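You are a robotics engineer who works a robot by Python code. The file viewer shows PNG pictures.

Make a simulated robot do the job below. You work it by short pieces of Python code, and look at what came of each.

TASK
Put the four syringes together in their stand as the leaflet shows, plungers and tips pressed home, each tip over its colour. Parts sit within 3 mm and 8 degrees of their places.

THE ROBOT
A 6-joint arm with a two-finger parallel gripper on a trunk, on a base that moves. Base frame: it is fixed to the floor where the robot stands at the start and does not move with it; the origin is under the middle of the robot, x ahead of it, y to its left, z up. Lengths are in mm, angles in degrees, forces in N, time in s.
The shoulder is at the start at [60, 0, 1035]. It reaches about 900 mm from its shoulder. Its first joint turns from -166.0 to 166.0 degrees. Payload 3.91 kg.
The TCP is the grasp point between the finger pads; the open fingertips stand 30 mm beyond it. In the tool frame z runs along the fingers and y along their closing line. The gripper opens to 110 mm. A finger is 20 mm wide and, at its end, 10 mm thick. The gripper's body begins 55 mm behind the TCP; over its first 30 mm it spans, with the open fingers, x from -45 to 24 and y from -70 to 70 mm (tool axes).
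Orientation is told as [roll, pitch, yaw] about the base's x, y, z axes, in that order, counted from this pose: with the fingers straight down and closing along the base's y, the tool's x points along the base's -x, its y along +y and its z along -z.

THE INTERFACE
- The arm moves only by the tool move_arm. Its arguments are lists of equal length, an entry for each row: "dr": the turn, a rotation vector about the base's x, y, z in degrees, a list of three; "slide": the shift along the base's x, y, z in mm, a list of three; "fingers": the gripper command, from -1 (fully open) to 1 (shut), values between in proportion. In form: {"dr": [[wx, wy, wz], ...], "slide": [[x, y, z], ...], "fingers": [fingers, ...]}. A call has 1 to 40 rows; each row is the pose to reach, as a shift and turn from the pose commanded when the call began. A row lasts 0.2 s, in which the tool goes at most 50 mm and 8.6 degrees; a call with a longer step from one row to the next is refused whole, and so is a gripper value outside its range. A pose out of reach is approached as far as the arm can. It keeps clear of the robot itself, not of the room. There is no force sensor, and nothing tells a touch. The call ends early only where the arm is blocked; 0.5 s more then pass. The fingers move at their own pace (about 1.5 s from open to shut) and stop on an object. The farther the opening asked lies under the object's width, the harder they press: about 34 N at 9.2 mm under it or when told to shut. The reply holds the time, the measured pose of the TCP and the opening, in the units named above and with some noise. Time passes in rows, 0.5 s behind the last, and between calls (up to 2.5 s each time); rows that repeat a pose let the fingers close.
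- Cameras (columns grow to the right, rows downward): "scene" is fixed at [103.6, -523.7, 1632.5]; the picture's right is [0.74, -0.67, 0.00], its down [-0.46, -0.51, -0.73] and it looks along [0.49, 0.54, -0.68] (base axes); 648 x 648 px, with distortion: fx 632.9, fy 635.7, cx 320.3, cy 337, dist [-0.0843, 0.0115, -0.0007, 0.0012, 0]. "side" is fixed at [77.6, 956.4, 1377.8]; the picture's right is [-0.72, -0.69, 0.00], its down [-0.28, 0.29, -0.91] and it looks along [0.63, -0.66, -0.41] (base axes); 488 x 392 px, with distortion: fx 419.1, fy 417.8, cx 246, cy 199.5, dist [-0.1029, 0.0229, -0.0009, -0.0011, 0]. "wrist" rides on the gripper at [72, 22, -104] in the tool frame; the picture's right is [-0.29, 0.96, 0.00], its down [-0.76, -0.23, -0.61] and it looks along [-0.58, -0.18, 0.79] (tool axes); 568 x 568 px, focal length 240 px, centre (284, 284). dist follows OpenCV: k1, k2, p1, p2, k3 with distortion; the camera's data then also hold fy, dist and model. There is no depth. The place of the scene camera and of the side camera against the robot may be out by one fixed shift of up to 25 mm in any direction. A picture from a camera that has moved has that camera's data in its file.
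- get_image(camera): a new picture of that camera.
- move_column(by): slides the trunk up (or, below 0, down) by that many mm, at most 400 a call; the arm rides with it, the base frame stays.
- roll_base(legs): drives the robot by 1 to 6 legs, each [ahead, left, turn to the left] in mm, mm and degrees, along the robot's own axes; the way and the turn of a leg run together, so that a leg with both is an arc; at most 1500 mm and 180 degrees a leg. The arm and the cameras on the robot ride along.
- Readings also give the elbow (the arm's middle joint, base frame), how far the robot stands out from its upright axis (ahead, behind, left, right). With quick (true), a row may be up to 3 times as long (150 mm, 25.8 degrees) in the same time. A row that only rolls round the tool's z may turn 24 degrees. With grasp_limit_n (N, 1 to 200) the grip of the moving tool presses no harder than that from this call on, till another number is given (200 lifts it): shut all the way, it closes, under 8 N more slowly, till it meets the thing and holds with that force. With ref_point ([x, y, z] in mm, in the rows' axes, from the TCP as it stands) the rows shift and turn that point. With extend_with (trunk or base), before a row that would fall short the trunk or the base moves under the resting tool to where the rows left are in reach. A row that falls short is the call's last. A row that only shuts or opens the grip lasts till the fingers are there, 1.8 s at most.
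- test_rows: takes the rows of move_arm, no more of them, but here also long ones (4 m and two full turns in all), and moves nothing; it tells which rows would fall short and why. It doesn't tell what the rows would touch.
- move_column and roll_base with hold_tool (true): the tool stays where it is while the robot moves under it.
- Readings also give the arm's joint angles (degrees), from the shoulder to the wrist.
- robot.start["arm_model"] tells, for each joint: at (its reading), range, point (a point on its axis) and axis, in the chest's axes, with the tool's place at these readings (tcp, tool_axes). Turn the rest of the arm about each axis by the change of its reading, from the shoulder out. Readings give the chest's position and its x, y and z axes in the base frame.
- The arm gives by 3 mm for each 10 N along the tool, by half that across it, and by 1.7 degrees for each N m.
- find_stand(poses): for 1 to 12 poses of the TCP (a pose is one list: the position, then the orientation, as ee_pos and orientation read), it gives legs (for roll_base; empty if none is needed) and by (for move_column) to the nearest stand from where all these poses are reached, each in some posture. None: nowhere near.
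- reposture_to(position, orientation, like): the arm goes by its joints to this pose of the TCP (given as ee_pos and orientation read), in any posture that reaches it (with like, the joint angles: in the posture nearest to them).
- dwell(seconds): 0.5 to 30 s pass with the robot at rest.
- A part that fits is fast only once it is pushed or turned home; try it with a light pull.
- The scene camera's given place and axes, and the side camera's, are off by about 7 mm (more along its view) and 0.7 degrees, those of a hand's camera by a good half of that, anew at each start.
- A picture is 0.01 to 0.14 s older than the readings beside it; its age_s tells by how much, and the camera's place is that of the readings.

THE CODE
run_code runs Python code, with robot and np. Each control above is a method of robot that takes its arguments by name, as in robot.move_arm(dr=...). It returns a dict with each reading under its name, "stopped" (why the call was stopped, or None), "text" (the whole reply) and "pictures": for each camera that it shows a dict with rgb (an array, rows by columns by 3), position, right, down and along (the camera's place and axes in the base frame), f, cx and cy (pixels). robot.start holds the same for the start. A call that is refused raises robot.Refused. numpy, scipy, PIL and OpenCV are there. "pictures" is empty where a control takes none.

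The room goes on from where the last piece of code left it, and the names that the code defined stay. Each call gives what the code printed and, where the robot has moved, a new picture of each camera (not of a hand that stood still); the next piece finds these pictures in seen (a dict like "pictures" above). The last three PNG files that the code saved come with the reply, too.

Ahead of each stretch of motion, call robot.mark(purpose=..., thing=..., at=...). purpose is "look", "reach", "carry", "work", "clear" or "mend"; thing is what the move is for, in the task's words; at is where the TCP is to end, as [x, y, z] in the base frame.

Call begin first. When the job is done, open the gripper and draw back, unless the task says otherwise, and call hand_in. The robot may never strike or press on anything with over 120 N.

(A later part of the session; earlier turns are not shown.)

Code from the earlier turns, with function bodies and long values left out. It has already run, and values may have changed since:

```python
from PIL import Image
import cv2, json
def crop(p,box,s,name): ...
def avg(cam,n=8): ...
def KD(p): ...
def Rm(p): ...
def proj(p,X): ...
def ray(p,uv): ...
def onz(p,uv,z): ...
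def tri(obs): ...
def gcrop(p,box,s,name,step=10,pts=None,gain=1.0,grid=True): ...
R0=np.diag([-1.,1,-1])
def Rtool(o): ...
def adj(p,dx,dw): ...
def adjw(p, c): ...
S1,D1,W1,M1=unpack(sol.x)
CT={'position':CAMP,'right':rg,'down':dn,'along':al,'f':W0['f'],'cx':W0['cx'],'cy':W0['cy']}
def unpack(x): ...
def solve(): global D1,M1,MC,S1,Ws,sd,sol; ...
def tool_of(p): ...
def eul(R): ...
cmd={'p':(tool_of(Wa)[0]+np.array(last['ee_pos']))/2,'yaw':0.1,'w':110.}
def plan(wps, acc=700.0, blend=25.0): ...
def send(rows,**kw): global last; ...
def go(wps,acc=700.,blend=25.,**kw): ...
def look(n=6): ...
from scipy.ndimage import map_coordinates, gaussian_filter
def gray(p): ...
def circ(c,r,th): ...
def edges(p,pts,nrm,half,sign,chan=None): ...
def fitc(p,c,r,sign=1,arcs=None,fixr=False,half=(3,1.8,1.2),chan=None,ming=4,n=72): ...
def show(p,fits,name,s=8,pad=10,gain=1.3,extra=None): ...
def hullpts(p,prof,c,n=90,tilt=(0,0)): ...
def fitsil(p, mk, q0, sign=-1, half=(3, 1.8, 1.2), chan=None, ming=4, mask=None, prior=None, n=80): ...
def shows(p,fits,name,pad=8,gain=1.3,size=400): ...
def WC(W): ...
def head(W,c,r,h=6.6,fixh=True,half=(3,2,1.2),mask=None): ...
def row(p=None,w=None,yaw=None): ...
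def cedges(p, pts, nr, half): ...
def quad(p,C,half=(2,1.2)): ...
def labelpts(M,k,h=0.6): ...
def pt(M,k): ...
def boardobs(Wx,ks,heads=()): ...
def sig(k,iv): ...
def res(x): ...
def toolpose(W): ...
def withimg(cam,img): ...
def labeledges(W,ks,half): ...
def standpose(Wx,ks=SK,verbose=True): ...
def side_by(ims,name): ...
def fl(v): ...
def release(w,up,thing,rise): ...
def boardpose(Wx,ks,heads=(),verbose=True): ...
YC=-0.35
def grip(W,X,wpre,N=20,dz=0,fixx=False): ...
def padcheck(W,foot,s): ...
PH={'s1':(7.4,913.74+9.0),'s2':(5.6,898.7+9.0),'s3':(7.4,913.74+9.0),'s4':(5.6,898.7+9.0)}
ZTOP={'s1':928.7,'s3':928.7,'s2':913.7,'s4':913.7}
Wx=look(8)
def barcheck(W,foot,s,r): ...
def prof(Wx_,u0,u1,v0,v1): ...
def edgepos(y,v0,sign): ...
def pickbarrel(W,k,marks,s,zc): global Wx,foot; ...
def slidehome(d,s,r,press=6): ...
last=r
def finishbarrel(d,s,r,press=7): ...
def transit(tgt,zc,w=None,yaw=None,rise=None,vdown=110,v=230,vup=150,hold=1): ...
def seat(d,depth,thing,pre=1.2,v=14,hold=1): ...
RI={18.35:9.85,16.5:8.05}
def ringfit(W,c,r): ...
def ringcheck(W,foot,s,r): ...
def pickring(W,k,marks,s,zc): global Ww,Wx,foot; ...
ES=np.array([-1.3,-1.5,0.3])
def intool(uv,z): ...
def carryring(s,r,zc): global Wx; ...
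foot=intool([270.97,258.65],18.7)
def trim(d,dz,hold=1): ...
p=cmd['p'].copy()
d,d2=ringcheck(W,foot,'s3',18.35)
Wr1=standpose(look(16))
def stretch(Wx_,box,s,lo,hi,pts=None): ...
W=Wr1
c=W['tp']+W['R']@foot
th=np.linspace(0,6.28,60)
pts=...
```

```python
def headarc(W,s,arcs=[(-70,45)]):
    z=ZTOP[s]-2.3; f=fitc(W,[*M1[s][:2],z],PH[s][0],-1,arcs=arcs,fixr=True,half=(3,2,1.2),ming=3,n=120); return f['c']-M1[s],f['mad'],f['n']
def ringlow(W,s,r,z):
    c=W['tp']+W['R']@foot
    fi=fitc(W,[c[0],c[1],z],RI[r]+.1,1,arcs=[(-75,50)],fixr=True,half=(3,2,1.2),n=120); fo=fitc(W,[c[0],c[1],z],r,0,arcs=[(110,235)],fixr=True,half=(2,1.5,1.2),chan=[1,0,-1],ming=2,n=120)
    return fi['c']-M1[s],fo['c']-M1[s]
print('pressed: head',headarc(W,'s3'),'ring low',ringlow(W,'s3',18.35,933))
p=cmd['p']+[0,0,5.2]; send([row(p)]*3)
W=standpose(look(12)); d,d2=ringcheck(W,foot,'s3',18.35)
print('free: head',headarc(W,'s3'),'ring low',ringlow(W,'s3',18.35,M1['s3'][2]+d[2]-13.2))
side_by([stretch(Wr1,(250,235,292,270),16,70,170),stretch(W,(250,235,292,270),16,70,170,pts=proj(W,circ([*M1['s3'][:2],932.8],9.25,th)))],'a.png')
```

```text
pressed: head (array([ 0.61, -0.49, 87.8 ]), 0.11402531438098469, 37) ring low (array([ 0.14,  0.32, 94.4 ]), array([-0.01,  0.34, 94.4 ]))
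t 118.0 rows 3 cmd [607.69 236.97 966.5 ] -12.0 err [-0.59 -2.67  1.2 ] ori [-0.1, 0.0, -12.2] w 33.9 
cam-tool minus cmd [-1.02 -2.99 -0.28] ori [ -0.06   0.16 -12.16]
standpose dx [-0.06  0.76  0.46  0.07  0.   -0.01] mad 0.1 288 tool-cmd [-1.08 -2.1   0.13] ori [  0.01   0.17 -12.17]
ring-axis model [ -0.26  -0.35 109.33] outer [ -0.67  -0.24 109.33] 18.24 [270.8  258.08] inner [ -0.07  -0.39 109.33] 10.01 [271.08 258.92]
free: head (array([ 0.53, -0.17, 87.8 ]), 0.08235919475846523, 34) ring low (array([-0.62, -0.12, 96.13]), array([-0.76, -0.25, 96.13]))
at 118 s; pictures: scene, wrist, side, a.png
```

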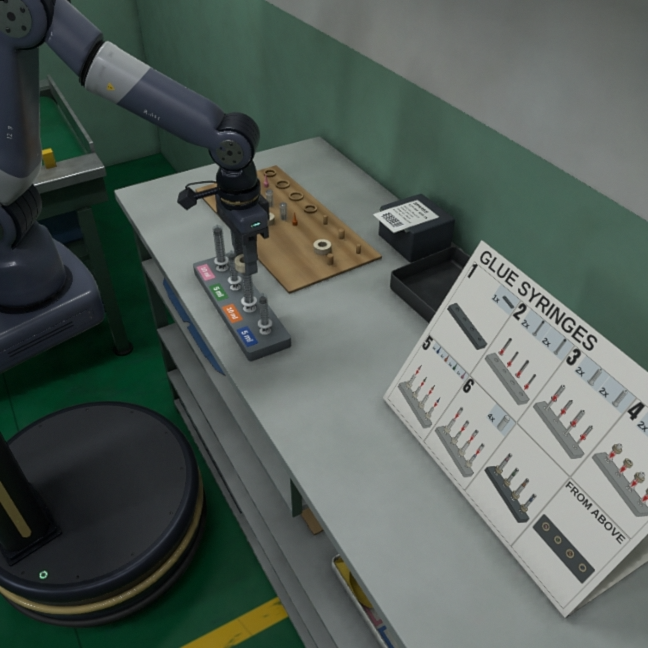

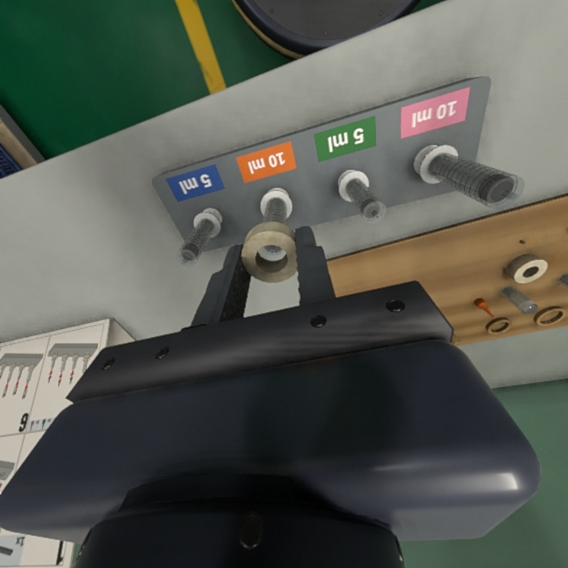

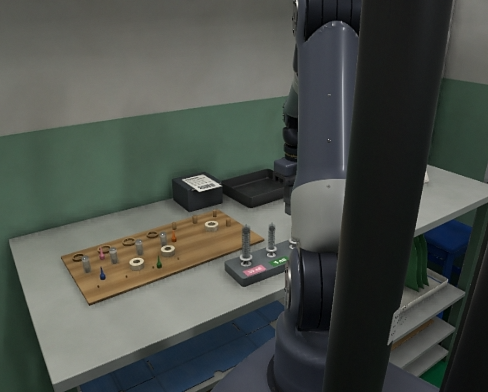

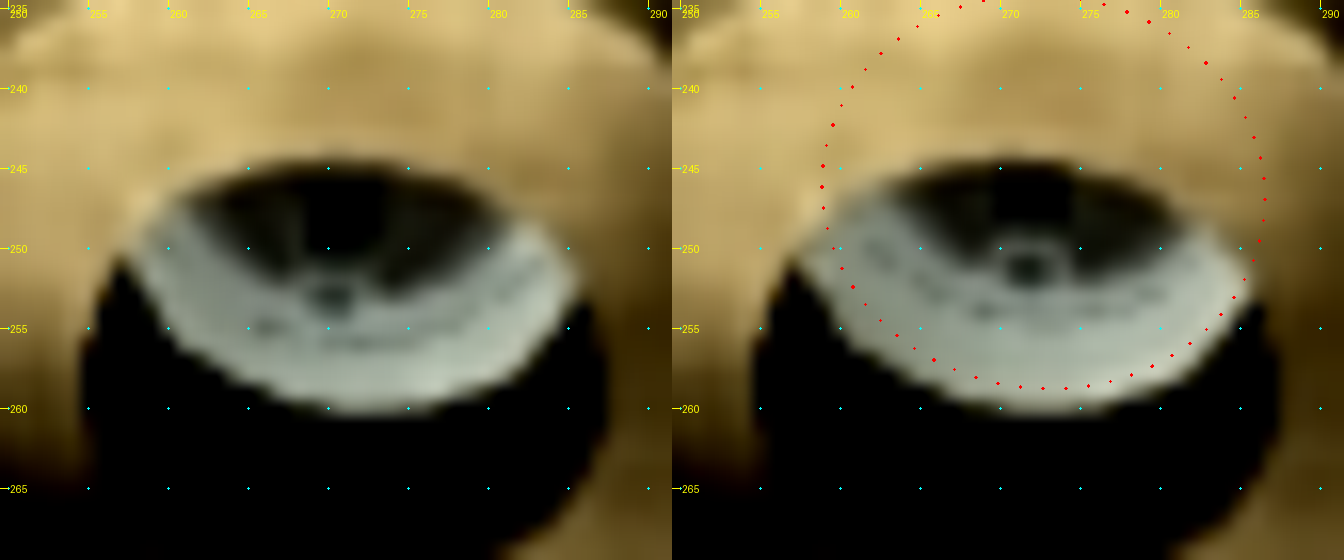

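```python
print('nozzle',onz(W,(271.7,251.3),939.3)[0]-M1['s3'])
trim([-0.55,-0.1],1.0,hold=2)
W=standpose(look(12)); d,d2=ringcheck(W,foot,'s3',18.35)
print('head',headarc(W,'s3'),'ring low',ringlow(W,'s3',18.35,M1['s3'][2]+d[2]-13.2))
stretch(W,(250,235,292,270),16,70,170,pts=proj(W,np.r_[circ([*M1['s3'][:2],932.8],9.25,th),[[*M1['s3'][:2],939.3]]])).save('a.png')
```

```text
nozzle [ -0.48  -0.15 100.7 ]
t 118.7 rows 3 cmd [608.24 237.07 965.5 ] -12.0 err [-0.74 -2.17 -0.  ] ori [-0.1, 0.0, -12.2] w 33.9 
cam-tool minus cmd [ 0.09 -2.03 -0.79] ori [ -0.12   0.11 -12.17]
standpose dx [-0.46  0.39  0.71  0.06  0.03  0.02] mad 0.1 288 tool-cmd [-0.43 -1.5  -0.16] ori [ -0.07   0.15 -12.16]
ring-axis model [  0.94   0.33 108.04] outer [  0.55   0.46 108.04] 18.24 [270.83 258.08] inner [  1.13   0.28 108.04] 10.02 [271.07 258.9 ]
head (array([ 0.5 , -0.14, 87.8 ]), 0.08651259587197008, 36) ring low (array([ 0.58,  0.57, 94.84]), array([ 0.46,  0.46, 94.84]))
at 119 s; pictures: scene, wrist, side, a.png
```

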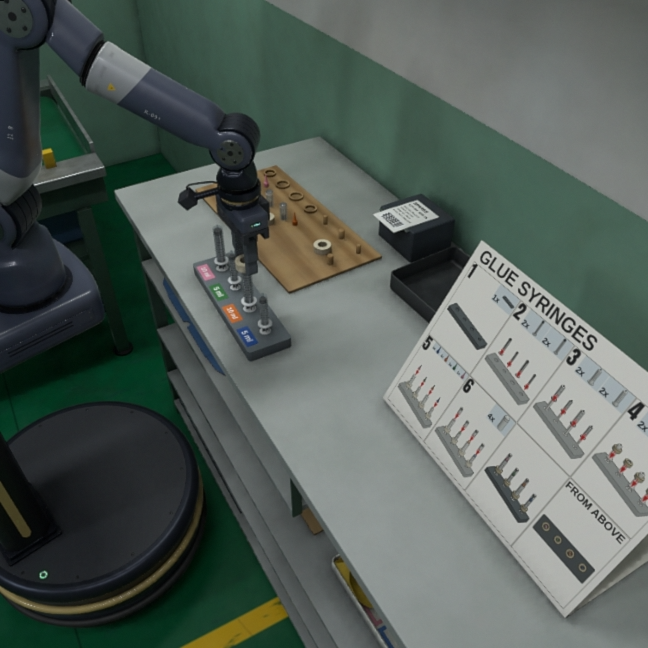

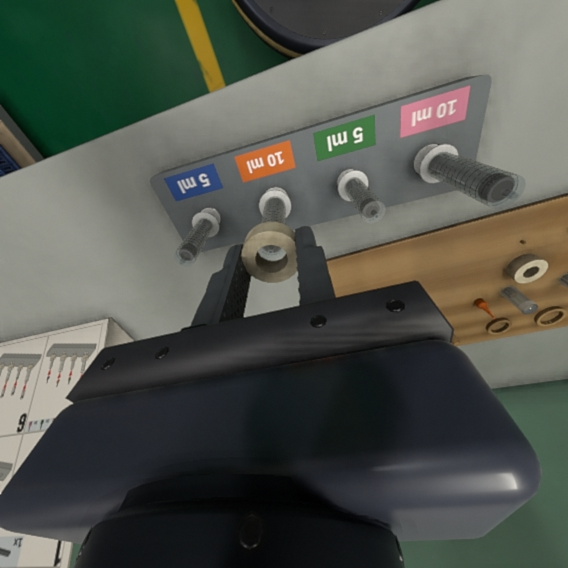

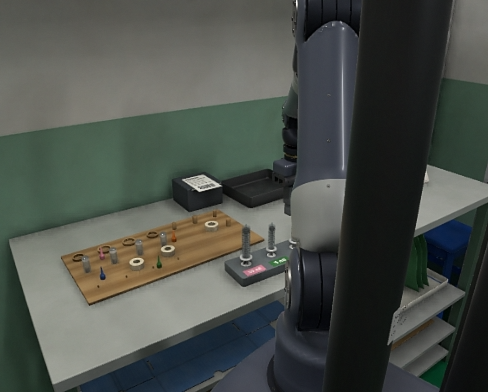

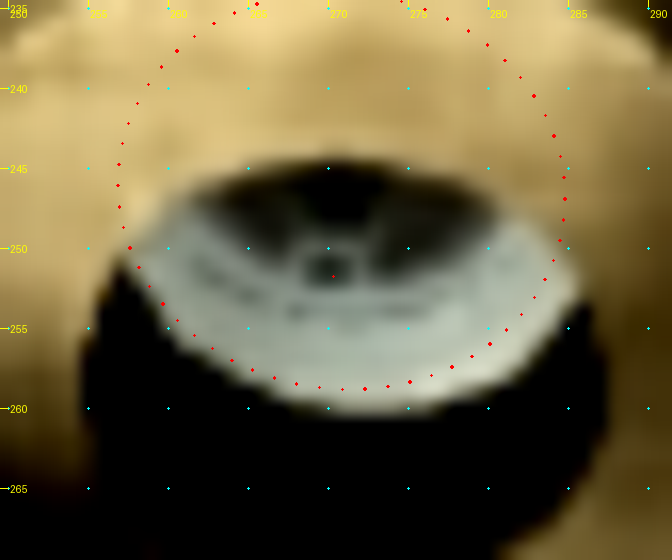

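```python
def creep(dxy,dz=0,n=5,hold=1):
    p0=cmd['p'].copy(); D=np.array([dxy[0],dxy[1],-dz]); s=(1-np.cos(np.linspace(0,np.pi,n+1)[1:]))/2
    return send([row(p0+D*a) for a in s]+[row(p0+D)]*hold)
def ringoff(W,s,r):
    d,d2=ringcheck(W,foot,s,r); a,b=ringlow(W,s,r,M1[s][2]+d[2]-13.2); o=(a+b)/2; print('ring low offset',o,a-b); return o
creep([-0.6,-0.55])
W=standpose(look(10)); o=ringoff(W,'s3',18.35)
if np.hypot(o[0]+.1,o[1]+.05)<0.4:
    z0=o[2]; creep([0,0],4.5,n=3)
    W=standpose(look(8)); o=ringoff(W,'s3',18.35); print('went',z0-o[2])
```

```text
t 120.0 rows 6 cmd [607.64 236.52 965.5 ] -12.0 err [-1.04 -0.42 -0.1 ] ori [-0.1, 0.0, -12.2] w 33.9 
cam-tool minus cmd [-1.33 -0.46  0.19] ori [ -0.06   0.18 -12.02]
standpose dx [ 0.57 -0.71 -0.1  -0.05 -0.07 -0.14] mad 0.1 288 tool-cmd [-0.74 -1.41  0.22] ori [ -0.09   0.1  -12.16]
ring-axis model [  0.05  -0.15 108.42] outer [ -0.33  -0.03 108.42] 18.26 [270.82 258.1 ] inner [  0.24  -0.21 108.42] 10.01 [271.05 258.91]
ring low offset [-0.36  0.03 95.22] [0.16 0.1  0.  ]
t 120.9 rows 4 cmd [607.64 236.52 961.  ] -12.0 err [-0.74 -2.42  4.3 ] ori [0.0, 0.0, -12.2] w 33.9 
cam-tool minus cmd [-0.99 -2.6   3.7 ] ori [  0.05   0.15 -12.13]
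standpose dx [ 0.25  0.15  0.26  0.01 -0.03 -0.09] mad 0.1 288 tool-cmd [-0.74 -2.53  3.99] ori [  0.07   0.12 -12.21]
ring-axis model [  0.05  -1.21 107.69] outer [ -0.38  -1.14 107.69] 18.25 [270.71 258.08] inner [  0.22  -1.31 107.69] 10.02 [270.98 258.92]
ring low offset [-0.38 -1.01 94.49] [0.2  0.11 0.  ]
went 0.7329473082788809
at 121 s; pictures: scene, wrist, side, a.png
```

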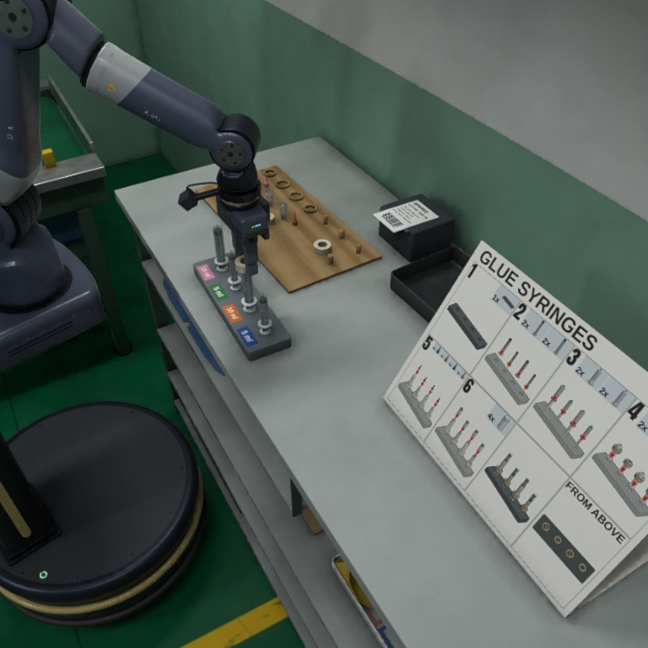

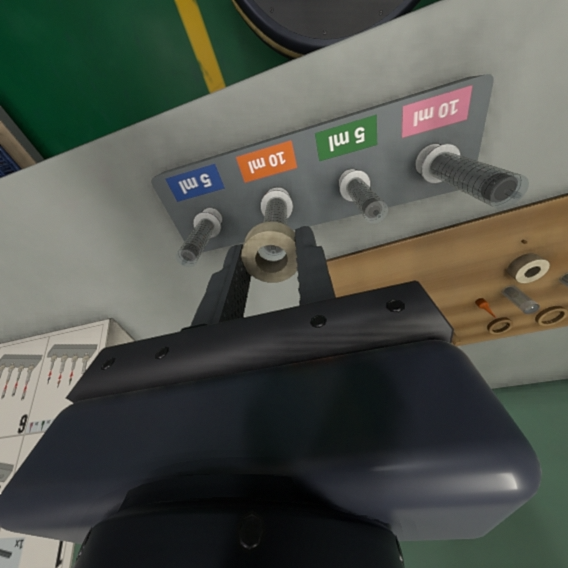

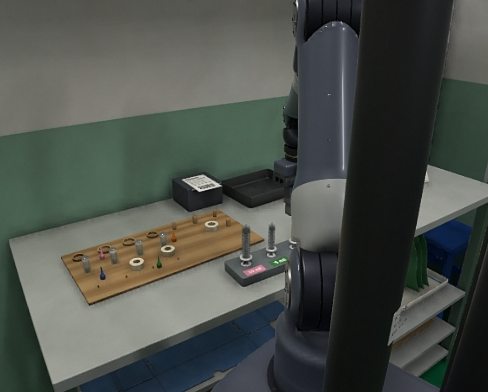

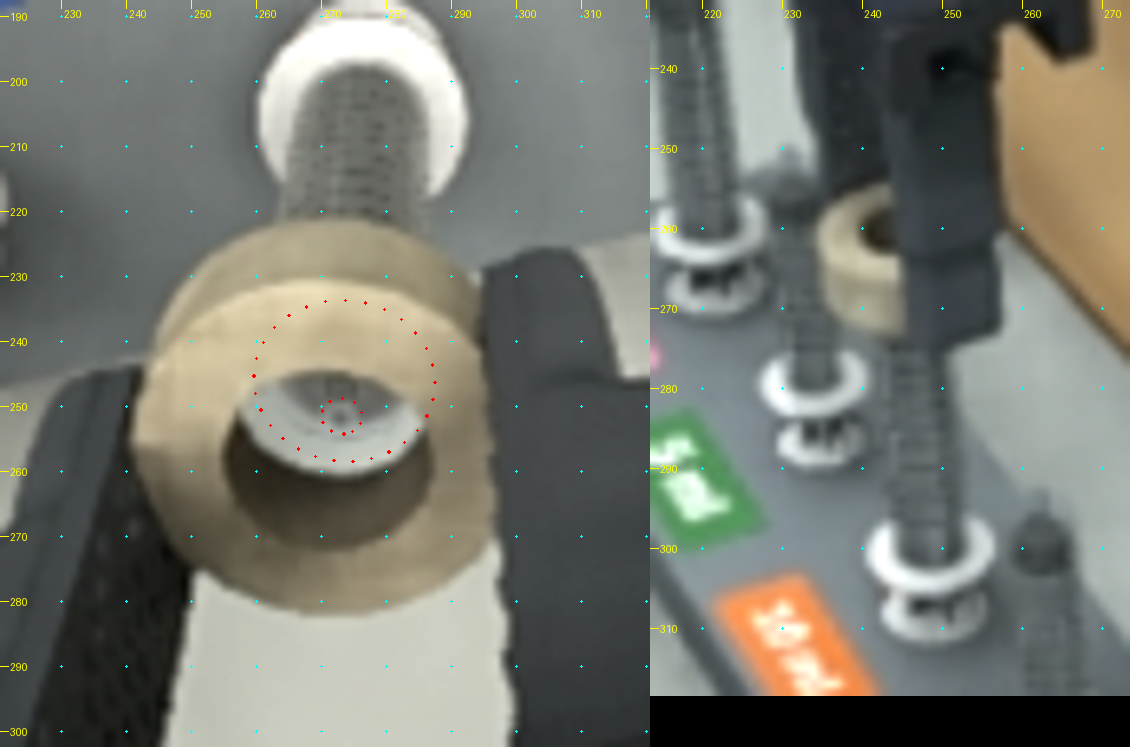

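```python
p=cmd['p'].copy(); D=np.array([0.3,0.95,0])
rows=[row(p+[0,0,3.1])]+[row(p+[0,0,3.1]+D*a) for a in (0.25,.5,.75,1.0)]+[row(p+D+[0,0,2.6]),row(p+D+[0,0,2.0]),row(p+D+[0,0,2.0])]
send(rows)
W=standpose(look(8)); o=ringoff(W,'s3',18.35); print('head',headarc(W,'s3'))
```

```text
t 122.6 rows 8 cmd [607.94 237.47 963.  ] -12.0 err [-0.74 -2.27  2.  ] ori [-0.2, 0.0, -12.2] w 33.9 
cam-tool minus cmd [-1.46 -3.25  2.35] ori [ -0.23   0.03 -12.09]
standpose dx [ 0.46  0.73 -0.3   0.09 -0.04 -0.06] mad 0.1 288 tool-cmd [-0.96 -2.42  2.02] ori [ -0.13   0.   -12.14]
ring-axis model [  0.16  -0.22 107.72] outer [ -0.18  -0.17 107.72] 18.35 [270.77 258.18] inner [  0.32  -0.31 107.72] 10.02 [270.99 258.88]
ring low offset [-0.27 -0.04 94.52] [0.21 0.13 0.  ]
head (array([ 0.38,  0.22, 87.8 ]), 0.08529091722076403, 34)
at 123 s; pictures: scene, wrist, side, a.png
```

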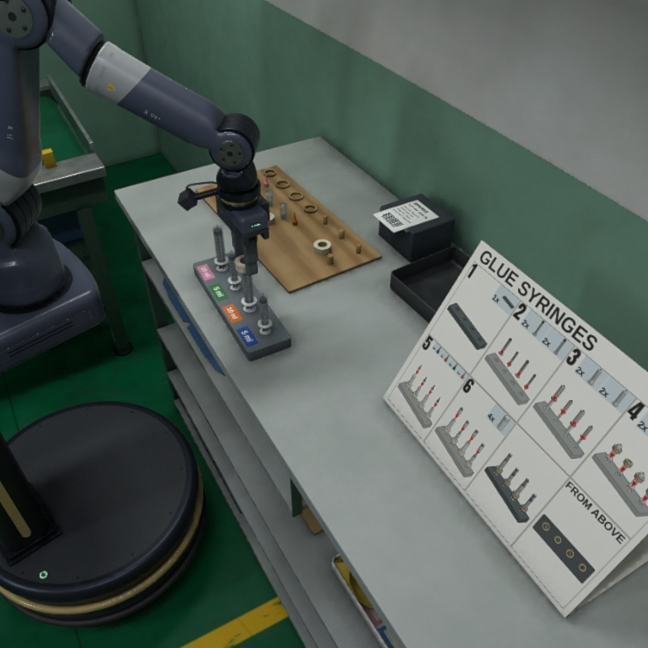

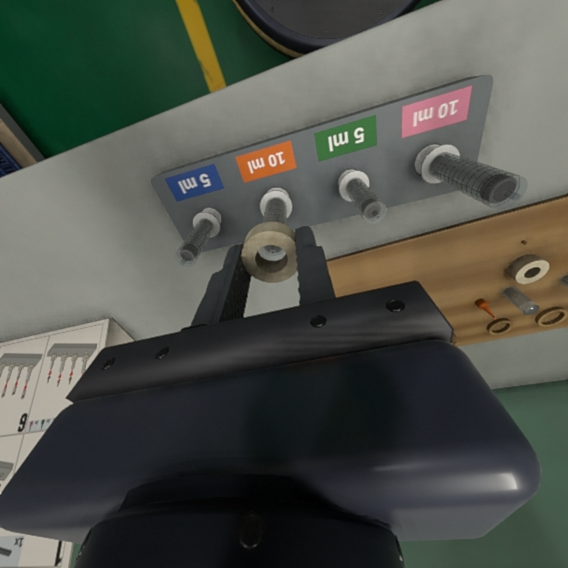

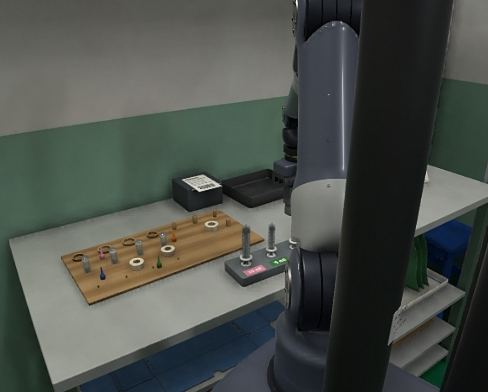

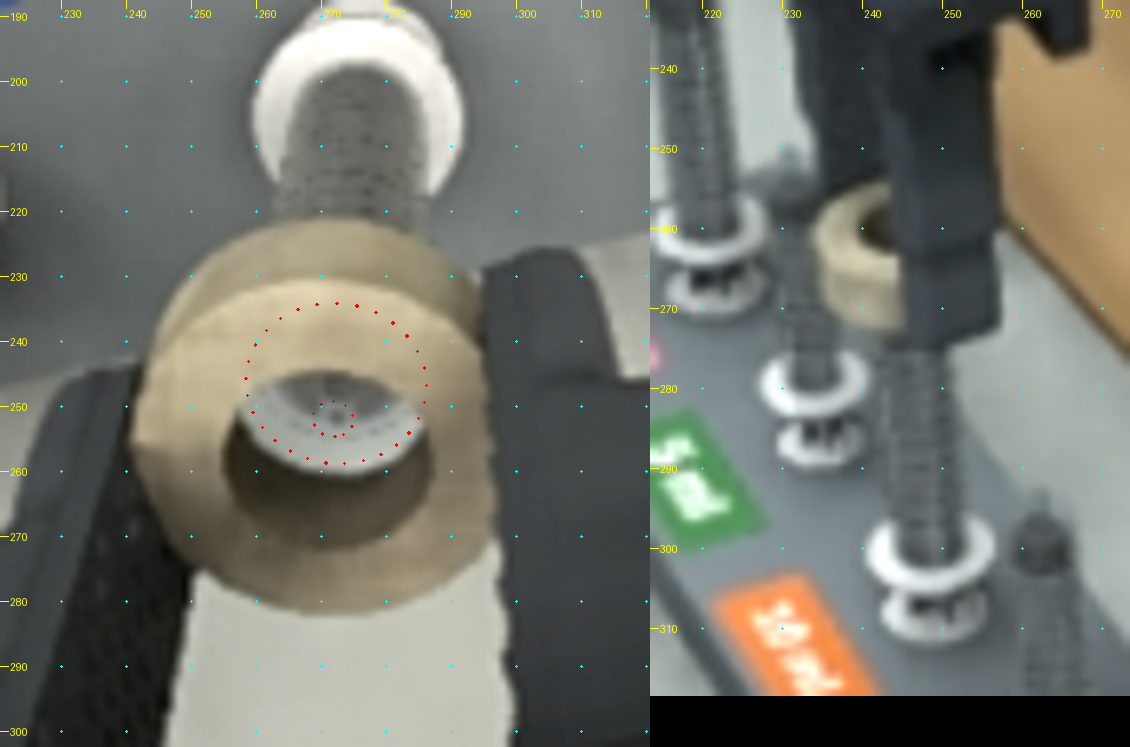

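```python
W9=standpose(look(24))
for s,r0,z0 in [('s1',9.3,932.7),('s2',7.5,917.7)]:
    c=M1[s]; vd=proj(W9,[*c[:2],z0])[0]-proj(W9,[*c[:2],z0-20])[0]; vd/=np.linalg.norm(vd); ctr=proj(W9,[*c[:2],z0])[0]
    f=fitsil(W9,lambda q:([(-14,q[1]),(0,q[1])],[c[0],c[1],q[0]]),[z0,r0],sign=-1,half=(2,1.5,1.2),ming=1.5,mask=lambda p,n:(n@vd>-0.15),n=160)
    print(s,f['q'],f['mad'],f['n'])
def nozzle(W,s,z=None):
    z=z or ZTOP[s]+9.9; u0=proj(W,[*M1[s][:2],z])[0]; g=gray(W).mean(2)
    G=cv2.resize(g,None,fx=8,fy=8,interpolation=cv2.INTER_CUBIC); L=gaussian_filter(G,16)-gaussian_filter(G,7)
    c=((u0+.5)*8-.5).astype(int); R=L[c[1]-14:c[1]+15,c[0]-14:c[0]+15]; i,j=np.unravel_index(R.argmax(),R.shape)
    uv=(np.array([c[0]-14+j,c[1]-14+i])+.5)/8-.5; return uv,onz(W,uv,z)[0]-M1[s]
print('now',nozzle(W9,'s3'),'s2',nozzle(W9,'s2'),'s1',nozzle(W9,'s1'),'step4',nozzle(Wr1,'s3'))
c=W9['tp']+W9['R']@foot
for zb in (932.5,933.3,934):
    fi=fitc(W9,[c[0],c[1],zb],9.9,1,arcs=[(-80,55)],half=(3,2,1.2),n=180); fo=fitc(W9,[c[0],c[1],zb],18.35,0,arcs=[(105,240)],half=(2,1.5,1.2),chan=[1,0,-1],ming=2,n=180)
    print(zb,fi['c']-M1['s3'],fi['r'],fo['c']-M1['s3'],fo['r'])
side_by([stretch(W9,(250,235,292,270),16,70,170),stretch(W9,(250,235,292,270),16,115,150,pts=proj(W9,np.r_[circ([*M1['s3'][:2],932.8],9.3,th),[[*M1['s3'][:2],938.6]]]))],'a.png')
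```

```text
cam-tool minus cmd [-1.46 -3.25  2.35] ori [ -0.23   0.03 -12.09]
standpose dx [ 0.47  0.74 -0.3   0.09 -0.04 -0.06] mad 0.1 288 tool-cmd [-0.96 -2.41  2.03] ori [ -0.14   0.   -12.14]
s1 [932.44   9.51] 0.19448536420071516 94
s2 [912.15   7.91] 0.280090109117225 71
now (array([272.44, 251.94]), array([  0.17,   0.43, 100.  ])) s2 (array([374.81, 214.81]), array([-1.76, -0.72, 85.01])) s1 (array([517.44, 196.31]), array([  0.5 ,   0.79, 100.01])) step4 (array([270.31, 250.19]), array([ -1.35,   0.33, 100.  ]))
932.5 [-0.05 -0.16 93.9 ] 10.147267145315306 [ 0.08 -0.36 93.9 ] 18.57595072630403
933.3 [-0.47  0.12 94.7 ] 10.145068731264578 [-0.3 -0.1 94.7] 18.459726379154105
934 [-0.84  0.36 95.4 ] 10.144460934537221 [-0.59  0.12 95.4 ] 18.387222378577103
at 123 s; pictures: a.png
```

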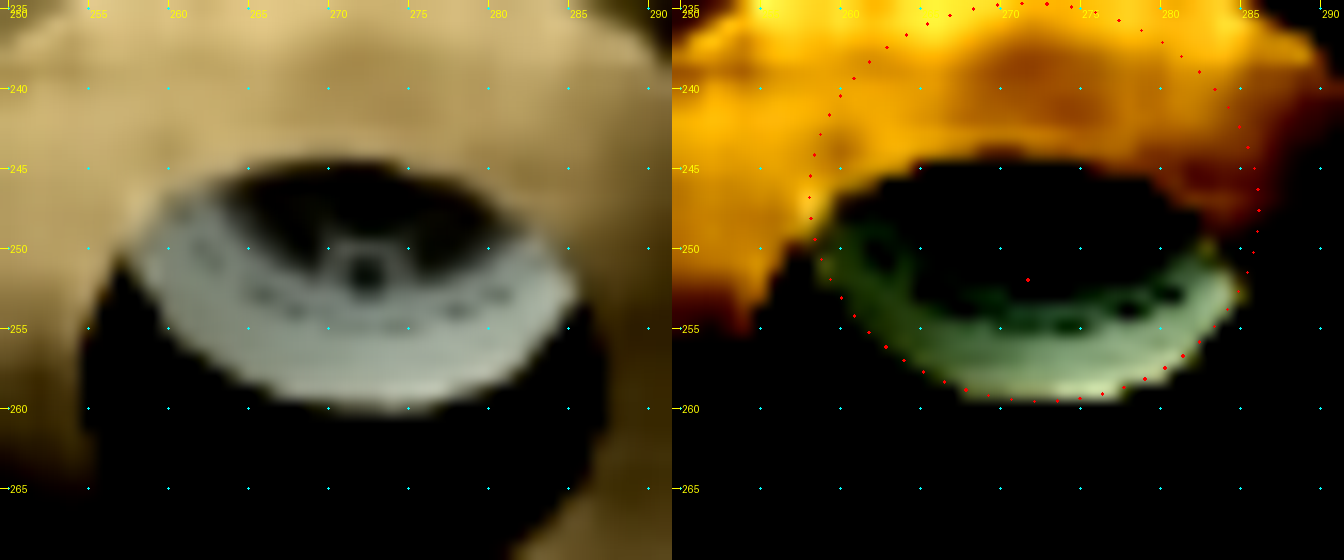

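```python
p=cmd['p'].copy(); D=np.array([0.2,0.55,0])
rows=[row(p+[0,0,1.6])]+[row(p+[0,0,1.6]+D*a) for a in (0.3,.65,1.0)]+[row(p+D+[0,0,1.0]),row(p+D+[0,0,0]),row(p+D+[0,0,0])]
send(rows)
W=standpose(look(8)); o=ringoff(W,'s3',18.35); print('nozzle',nozzle(W,'s3'))
```

```text
t 124.1 rows 7 cmd [608.14 238.02 963.  ] -12.0 err [-0.74 -2.12 -0.7 ] ori [-0.1, 0.0, -12.2] w 33.9 
cam-tool minus cmd [-1.77 -2.02 -0.01] ori [ -0.03   0.18 -12.12]
standpose dx [ 0.85  0.17 -0.32  0.   -0.08 -0.04] mad 0.1 288 tool-cmd [-0.79 -1.88 -0.25] ori [ -0.01   0.1  -12.15]
ring-axis model [  0.51   0.91 105.45] outer [  0.11   0.96 105.45] 18.28 [270.72 258.11] inner [  0.65   0.82 105.45] 10.02 [270.99 258.86]
ring low offset [ 0.23  0.67 92.25] [ 0.56 -0.78  0.  ]
nozzle (array([270.56, 254.44]), array([  0.43,   0.35, 100.  ]))
at 124 s; pictures: scene, wrist, side, a.png
```

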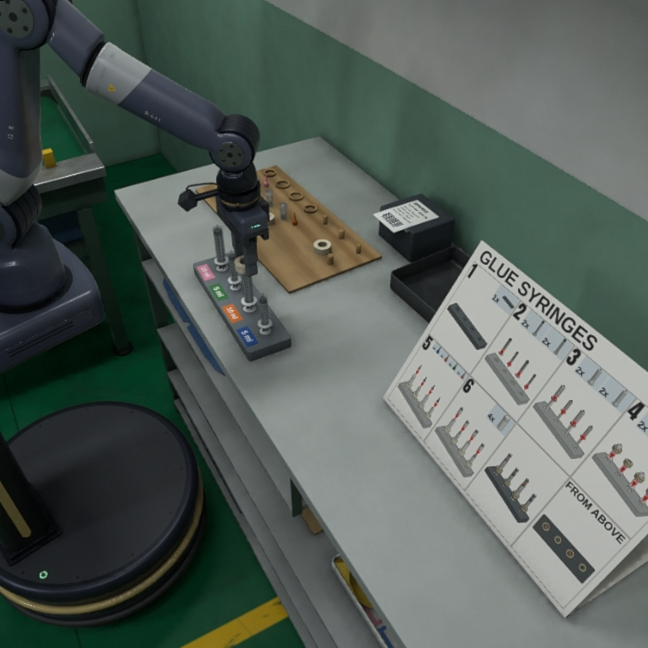

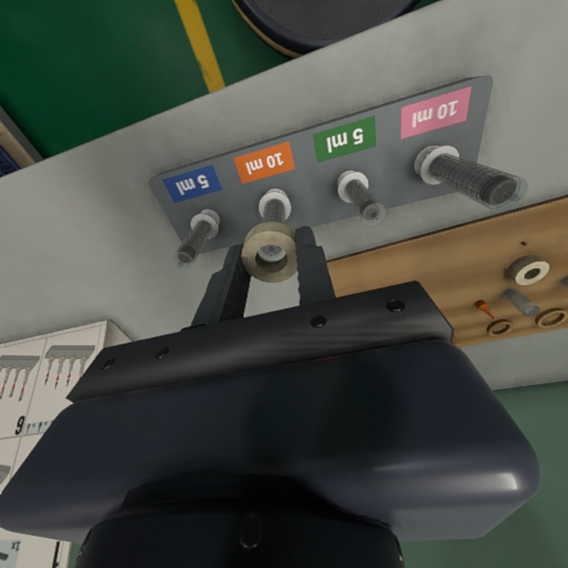

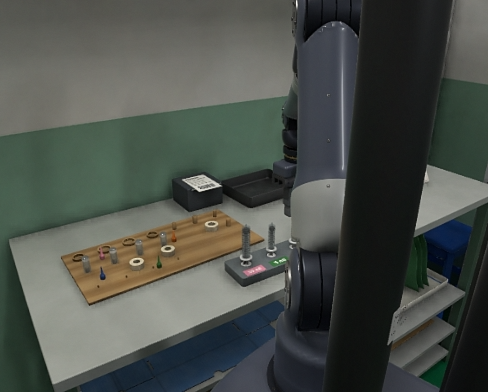

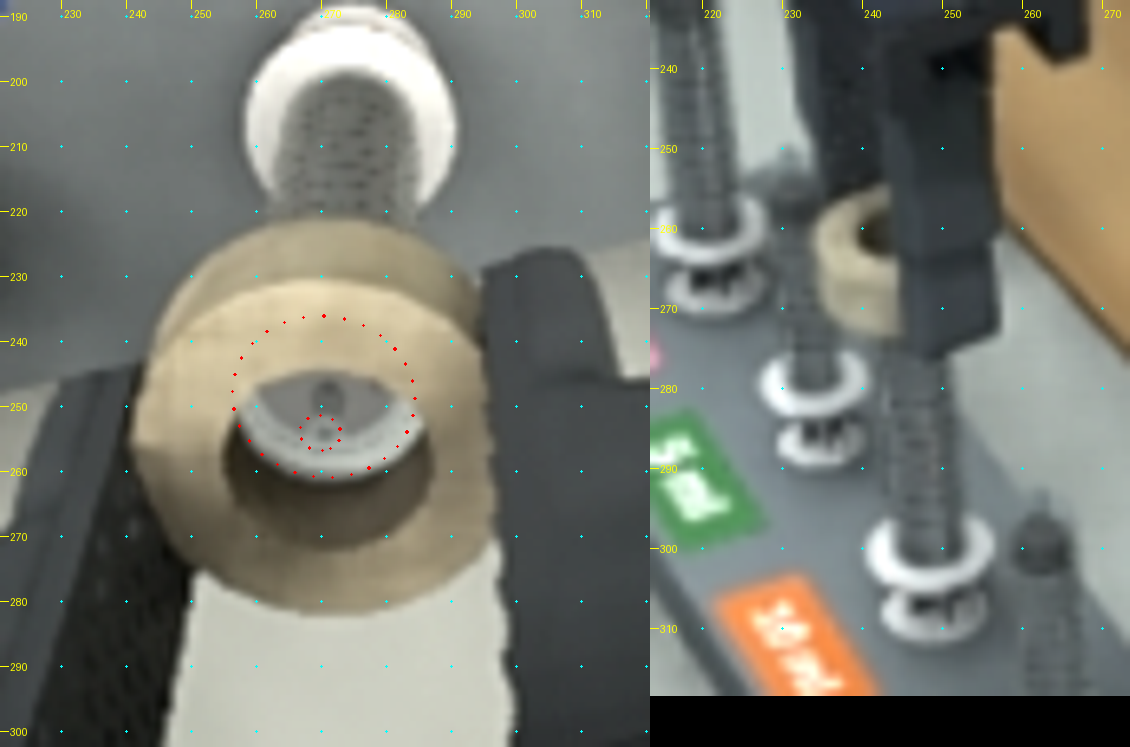

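```python
def ringdown(o,s,r):
    thing='large ring' if r>17 else 'small ring'
    L=M1[s][2]+o[2]-856.8; p=cmd['p']-[o[0],o[1],0]
    robot.mark(purpose='work',thing=thing,at=fl(p-[0,0,L]))
    rows=plan([(p-[0,0,6],None,None,30),(p-[0,0,L-4],None,None,70),(p-[0,0,L+1.3],None,None,20)],700,3); send(np.r_[rows,rows[-1:]])
    W=standpose(look(6)); d,d2=ringcheck(W,foot,s,r); print('ring bottom z',M1[s][2]+d[2]-13.2); return W
W=ringdown([0.2,0.8,92.25],'s3',18.35)
```

```text
t 125.8 rows 8 cmd [607.94 237.22 887.65] -12.0 err [-1.34 -1.42  0.05] ori [-0.2, -0.1, -12.2] w 33.9 
cam-tool minus cmd [-2.04 -3.48  1.41] ori [ -0.11   0.14 -12.12]
standpose dx [ 0.83  1.37 -0.17  0.03 -0.04 -0.04] mad 0.1 288 tool-cmd [-1.18 -2.09  1.27] ori [ -0.07   0.11 -12.15]
ring-axis model [-0.09 -0.11 31.63] outer [-0.52 -0.03 31.63] 18.26 [270.73 258.07] inner [ 0.24 -0.33 31.63] 10.23 [270.93 259.2 ]
ring bottom z 857.0241454980254
at 126 s; pictures: scene, wrist, side, a.png
```

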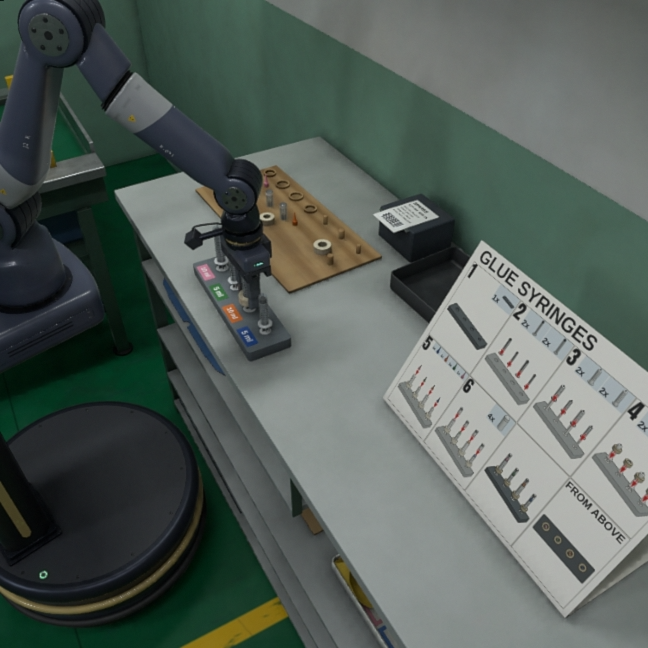

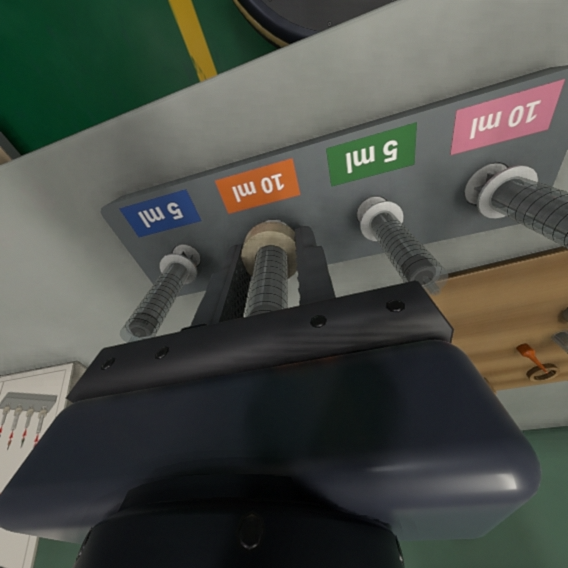

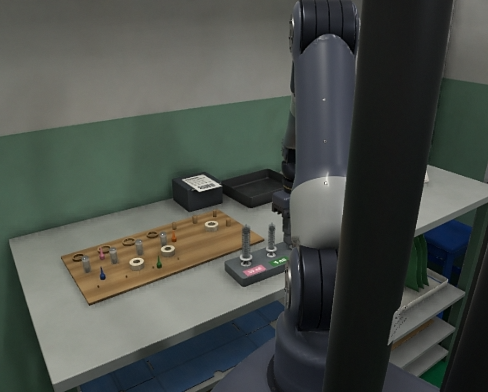

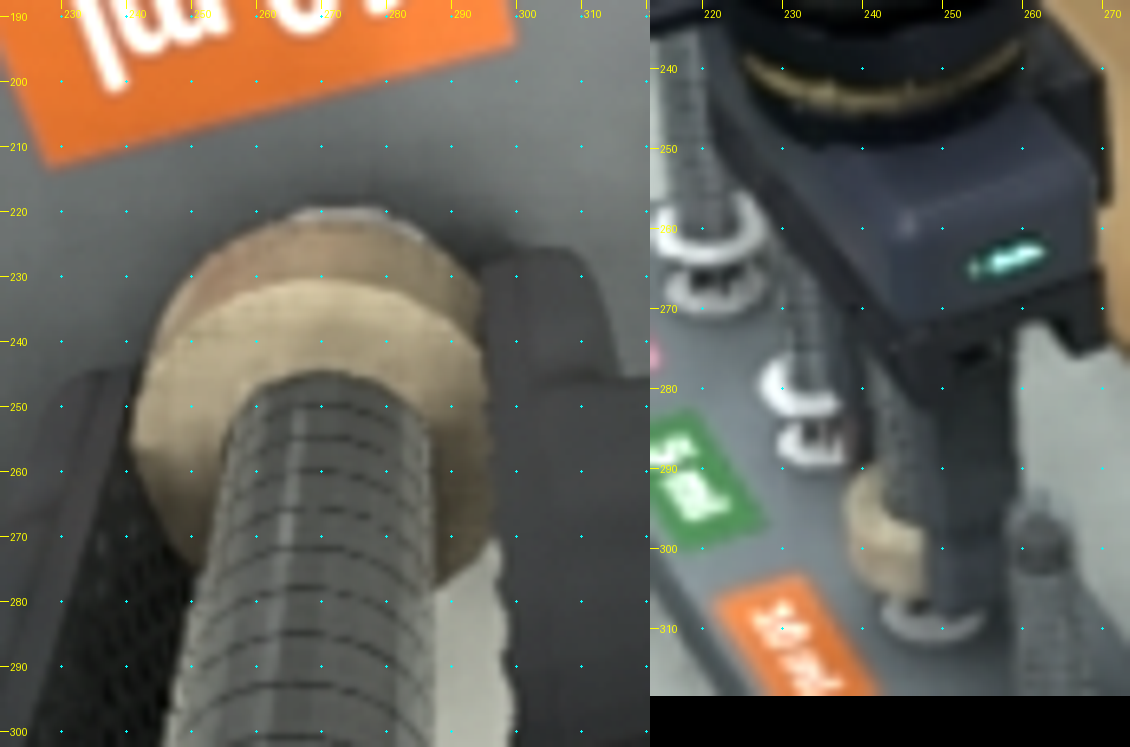

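```python
release(47,1.0,'large ring',95)
tgt=np.r_[M1['r4'][:2],859.2]; EB=np.array([-0.9,-1.9,0.0])
robot.mark(purpose='reach',thing='large ring',at=fl(tgt))
transit(tgt-EB,(992,925),w=48,hold=0)
Wv=look(); W=boardpose(Wv,['r4'])
fo,fi=ringfit(W,M1['r4'],18.35); print('ring in tool',W['R'].T@(fo['c']-W['tp']),fo['r'],fi['r'])
```

```text
t 126.5 rows 2 cmd [607.94 237.22 888.65] -12.0 err [-2.34 -2.12 -0.75] ori [-0.1, 0.0, -12.2] w 47.1 
t 129.5 rows 12 cmd [843.02 295.5  859.2 ] -12.0 err [-0.82 -0.8  -0.9 ] ori [-0.1, 0.0, -12.2] w 47.1 
cam-tool minus cmd [-2.86 -2.31  0.69] ori [ -0.13   0.21 -12.14]
boardpose dx [ 0.53  0.88 -0.04  0.06 -0.03  0.04] res [0.04] tool-cmd [-2.24 -1.28  0.63] ori [ -0.07   0.19 -12.1 ]
ring in tool [-1.5  -0.32 20.37] 18.630885004455603 9.999845119458996
at 130 s; pictures: scene, wrist, side
```

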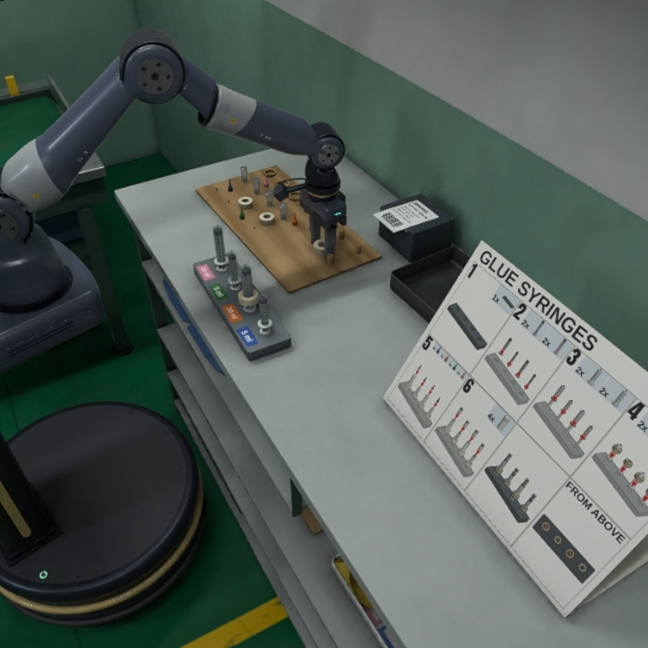

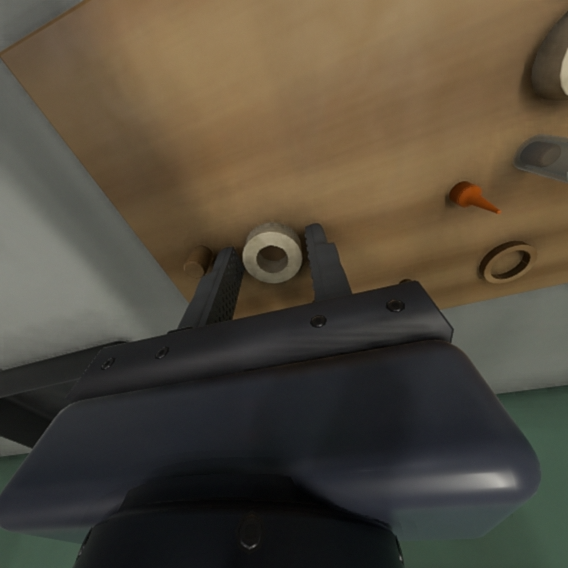

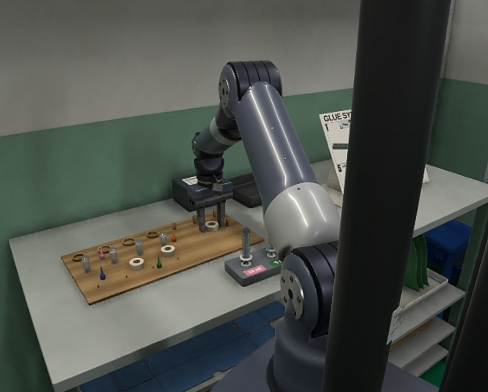

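```python
ZSH={'s1':932.5,'s3':932.5,'s2':917.5,'s4':917.5}; RH=13.7
def toolcam(Wx_):
    # camera in a z-up copy of the tool frame (x->-x, z->-z), so that the fit helpers work
    Cc=adjw(CT,MC); q=dict(Wx_); q['position']=R0@Cc['position']; q['right'],q['down'],q['along']=Rm(Cc)@R0; return q
def ringtool(Wx_,r,z=None,c0=(0,0)):
    T=toolcam(Wx_); rt=18.41 if r>17 else 16.59; zz=19. if z is None else z; c=np.array([-c0[0],c0[1],-zz])
    for i in range(3):
        fo=fitc(T,c,r,1,chan=[0,0,1],half=(5,3,1.8,1.2) if i==0 else (1.5,1.2)); c=fo['c']
        if z is None: c=T['position']+(c-T['position'])*rt/fo['r']
    fi=fitc(T,c,RI[r],-1,chan=[0,0,1],half=(2,1.5,1.2))
    return R0@c,R0@fi['c'],fo['r'],fi['r']
def pickring(Wv,r):
    global foot
    q,qi,ro,ri=ringtool(Wv,r); print('ring in tool',q,qi,ro,ri)
    p=cmd['p']+Wv['R']@np.array([q[0],q[1]-YC,0])
    send([row(p,2*r+8),row(p,0),row(p,0)],grasp_limit_n=20)
    Ww=look(); a,b,ro,ri=ringtool(Ww,r,z=q[2]+0.1); foot=(a+b)/2; print('foot',a,b,ro,ri)
    assert -4<last['gripper_width']-2*r<0.5
def carryring(s,r,zc):
    global Wx
    thing='large ring' if r>17 else 'small ring'
    tgt=np.r_[M1[s][:2],ZSH[s]+3.2+RH+foot[2]]
    robot.mark(purpose='carry',thing=thing,at=fl(tgt))
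    transit(tgt-ES,(tgt[2]+zc[0],tgt[2]+zc[1]),rise=(8,70),vdown=70)
    Wx=look(8); W=standpose(Wx); return W,ringoff(W,s,r)
NL=[]
def ringoff(W,s,r):
    d,d2=ringcheck(W,foot,s,r); zb=M1[s][2]+d[2]-RH; a,b=ringlow(W,s,r,zb); o=np.r_[(a[:2]+b[:2]+2*d[:2])/4,zb-ZSH[s]]
    NL.append((s,last['t'],W['cmd']['p'].copy(),W['tp']-W['cmd']['p'],W['ee']-W['cmd']['p'],tool_of(seenW(W))[0]-W['cmd']['p']))
    print('low',a[:2],b[:2],'=> offset, gap',o,'nozzle',nozzle(W,s)[1][:2]); return o
_look=look
def look(n=6):
    W=_look(n); W['raw']={k:W[k] for k in('position','right','down','along')}; return W
def seenW(W): return W['raw']
pickring(Wv,18.35)
ES=np.array([-1.1,-1.3,0.2])
W,o=carryring('s1',18.35,(5,32))
```

```text
ring in tool [-0.59  0.07 18.74] [-0.87 -0.04 18.74] 18.411851842759653 9.873665223312328
t 131.0 rows 3 cmd [843.68 295.79 859.2 ] -12.0 err [0.02 0.21 0.3 ] ori [-0.2, 0.3, -12.2] w 35.5 
cam-tool minus cmd [-1.39 -1.4  -0.61] ori [ -0.08   0.43 -12.13]
foot [ 0.5  -0.31 18.84] [ 0.24 -0.4  18.84] 18.50890465741558 9.951511059076116
t 133.6 rows 12 cmd [642.18 371.9  968.04] -12.0 err [-1.78 -1.1   1.16] ori [-0.2, 0.3, -12.2] w 35.5 
cam-tool minus cmd [-0.2  -1.59  0.03] ori [ -0.23   0.49 -12.08]
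standpose dx [-0.12  0.84  0.03  0.07  0.02 -0.08] mad 0.1 288 tool-cmd [-0.43 -0.71 -0.01] ori [ -0.16   0.52 -12.16]
ring-axis model [  0.06   0.31 110.6 ] outer [ -0.44   0.34 110.6 ] 18.25 [270.35 257.18] inner [  0.11   0.29 110.6 ] 9.95 [270.73 257.88]
low [-0.22  0.35] [-0.38  0.25] => offset, gap [-0.12  0.31  2.99] nozzle [0.84 0.03]
at 134 s; pictures: scene, wrist, side, a.png
```

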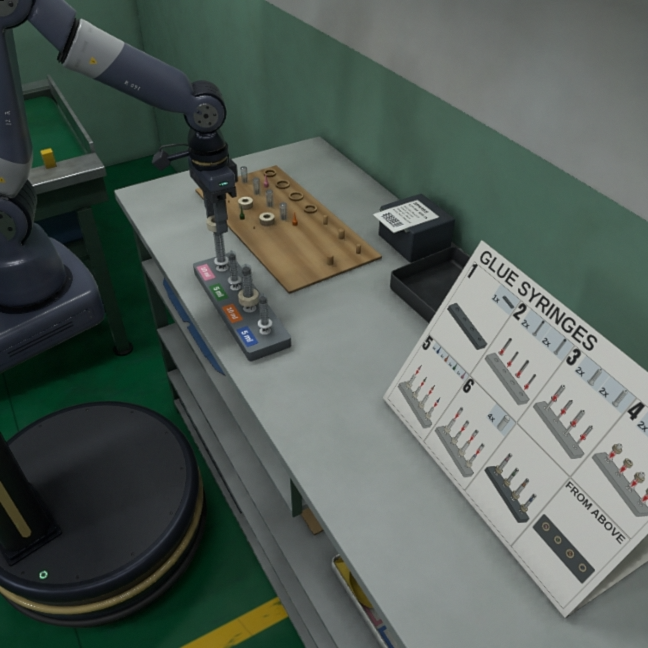

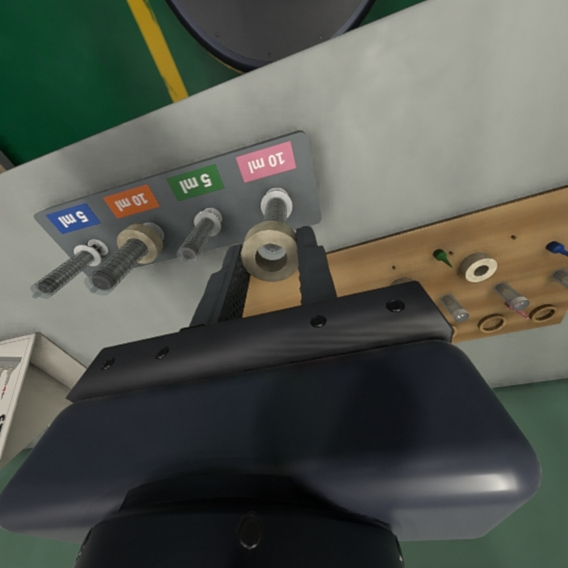

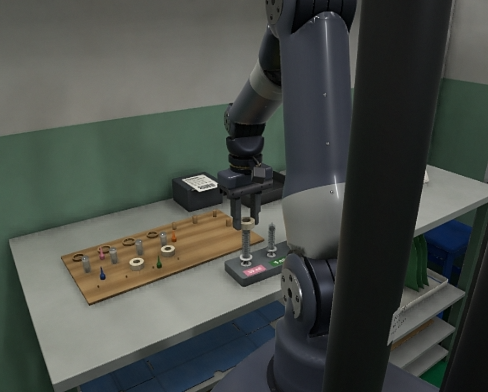

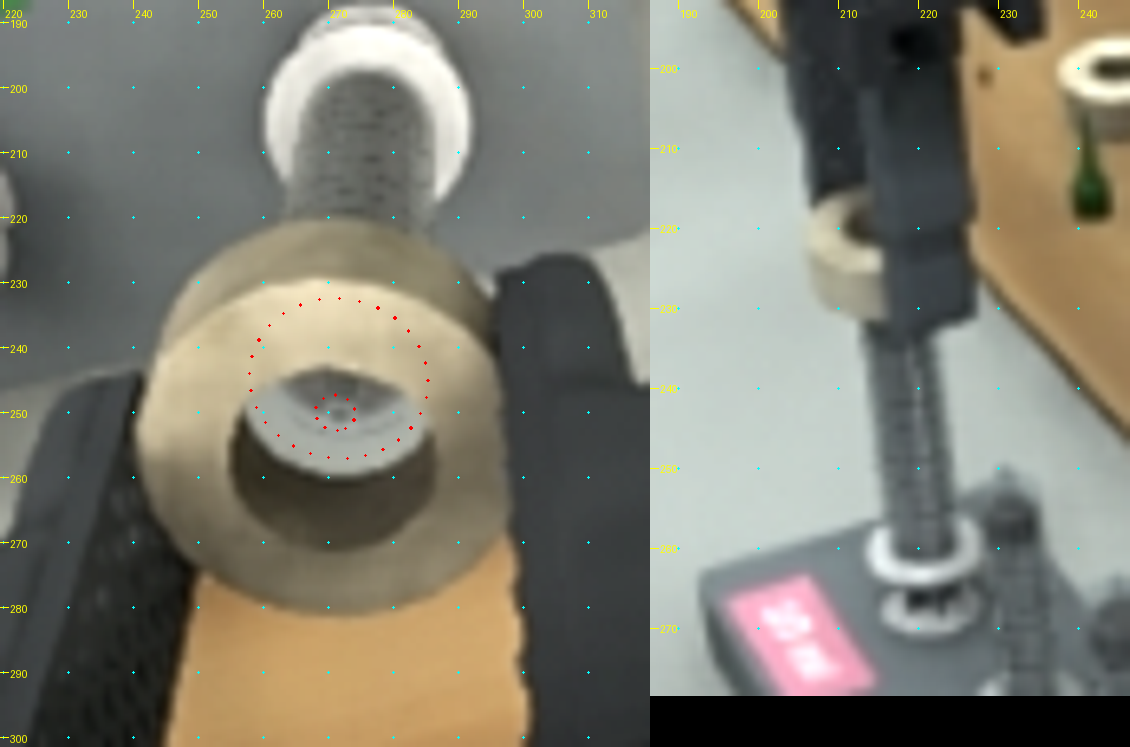

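```python
def tryon(dxy,gap,thing,over=1.5):
    p=cmd['p']+[dxy[0],dxy[1],0]
    robot.mark(purpose='work',thing=thing,at=fl(p-[0,0,gap+over]))
    zs=[gap*.35,gap*.7,gap-0.1,gap+over*.5,gap+over,gap+over]
    return send([row(p-[0,0,z]) for z in zs])
tryon([0.45,0.0],o[2],'large ring')
W=standpose(look(8)); o=ringoff(W,'s1',18.35)
```

```text
t 134.9 rows 6 cmd [642.63 371.9  963.55] -12.0 err [ 0.07 -2.9  -1.15] ori [-0.2, 0.3, -12.2] w 35.5 
cam-tool minus cmd [-1.36 -2.73  0.33] ori [ -0.11   0.45 -12.11]
standpose dx [ 1.1   0.91 -0.24  0.04 -0.1  -0.04] mad 0.1 288 tool-cmd [-0.1  -1.8   0.17] ori [ -0.05   0.36 -12.15]
ring-axis model [  0.89  -0.76 106.29] outer [  0.09  -0.75 106.29] 18.02 [270.02 256.83] inner [  0.96  -0.77 106.29] 9.97 [270.71 257.92]
low [ 0.73 -0.74] [ 0.48 -0.79] => offset, gap [ 0.75 -0.76 -1.32] nozzle [-1.16  0.63]
at 135 s; pictures: scene, wrist, side, a.png
```

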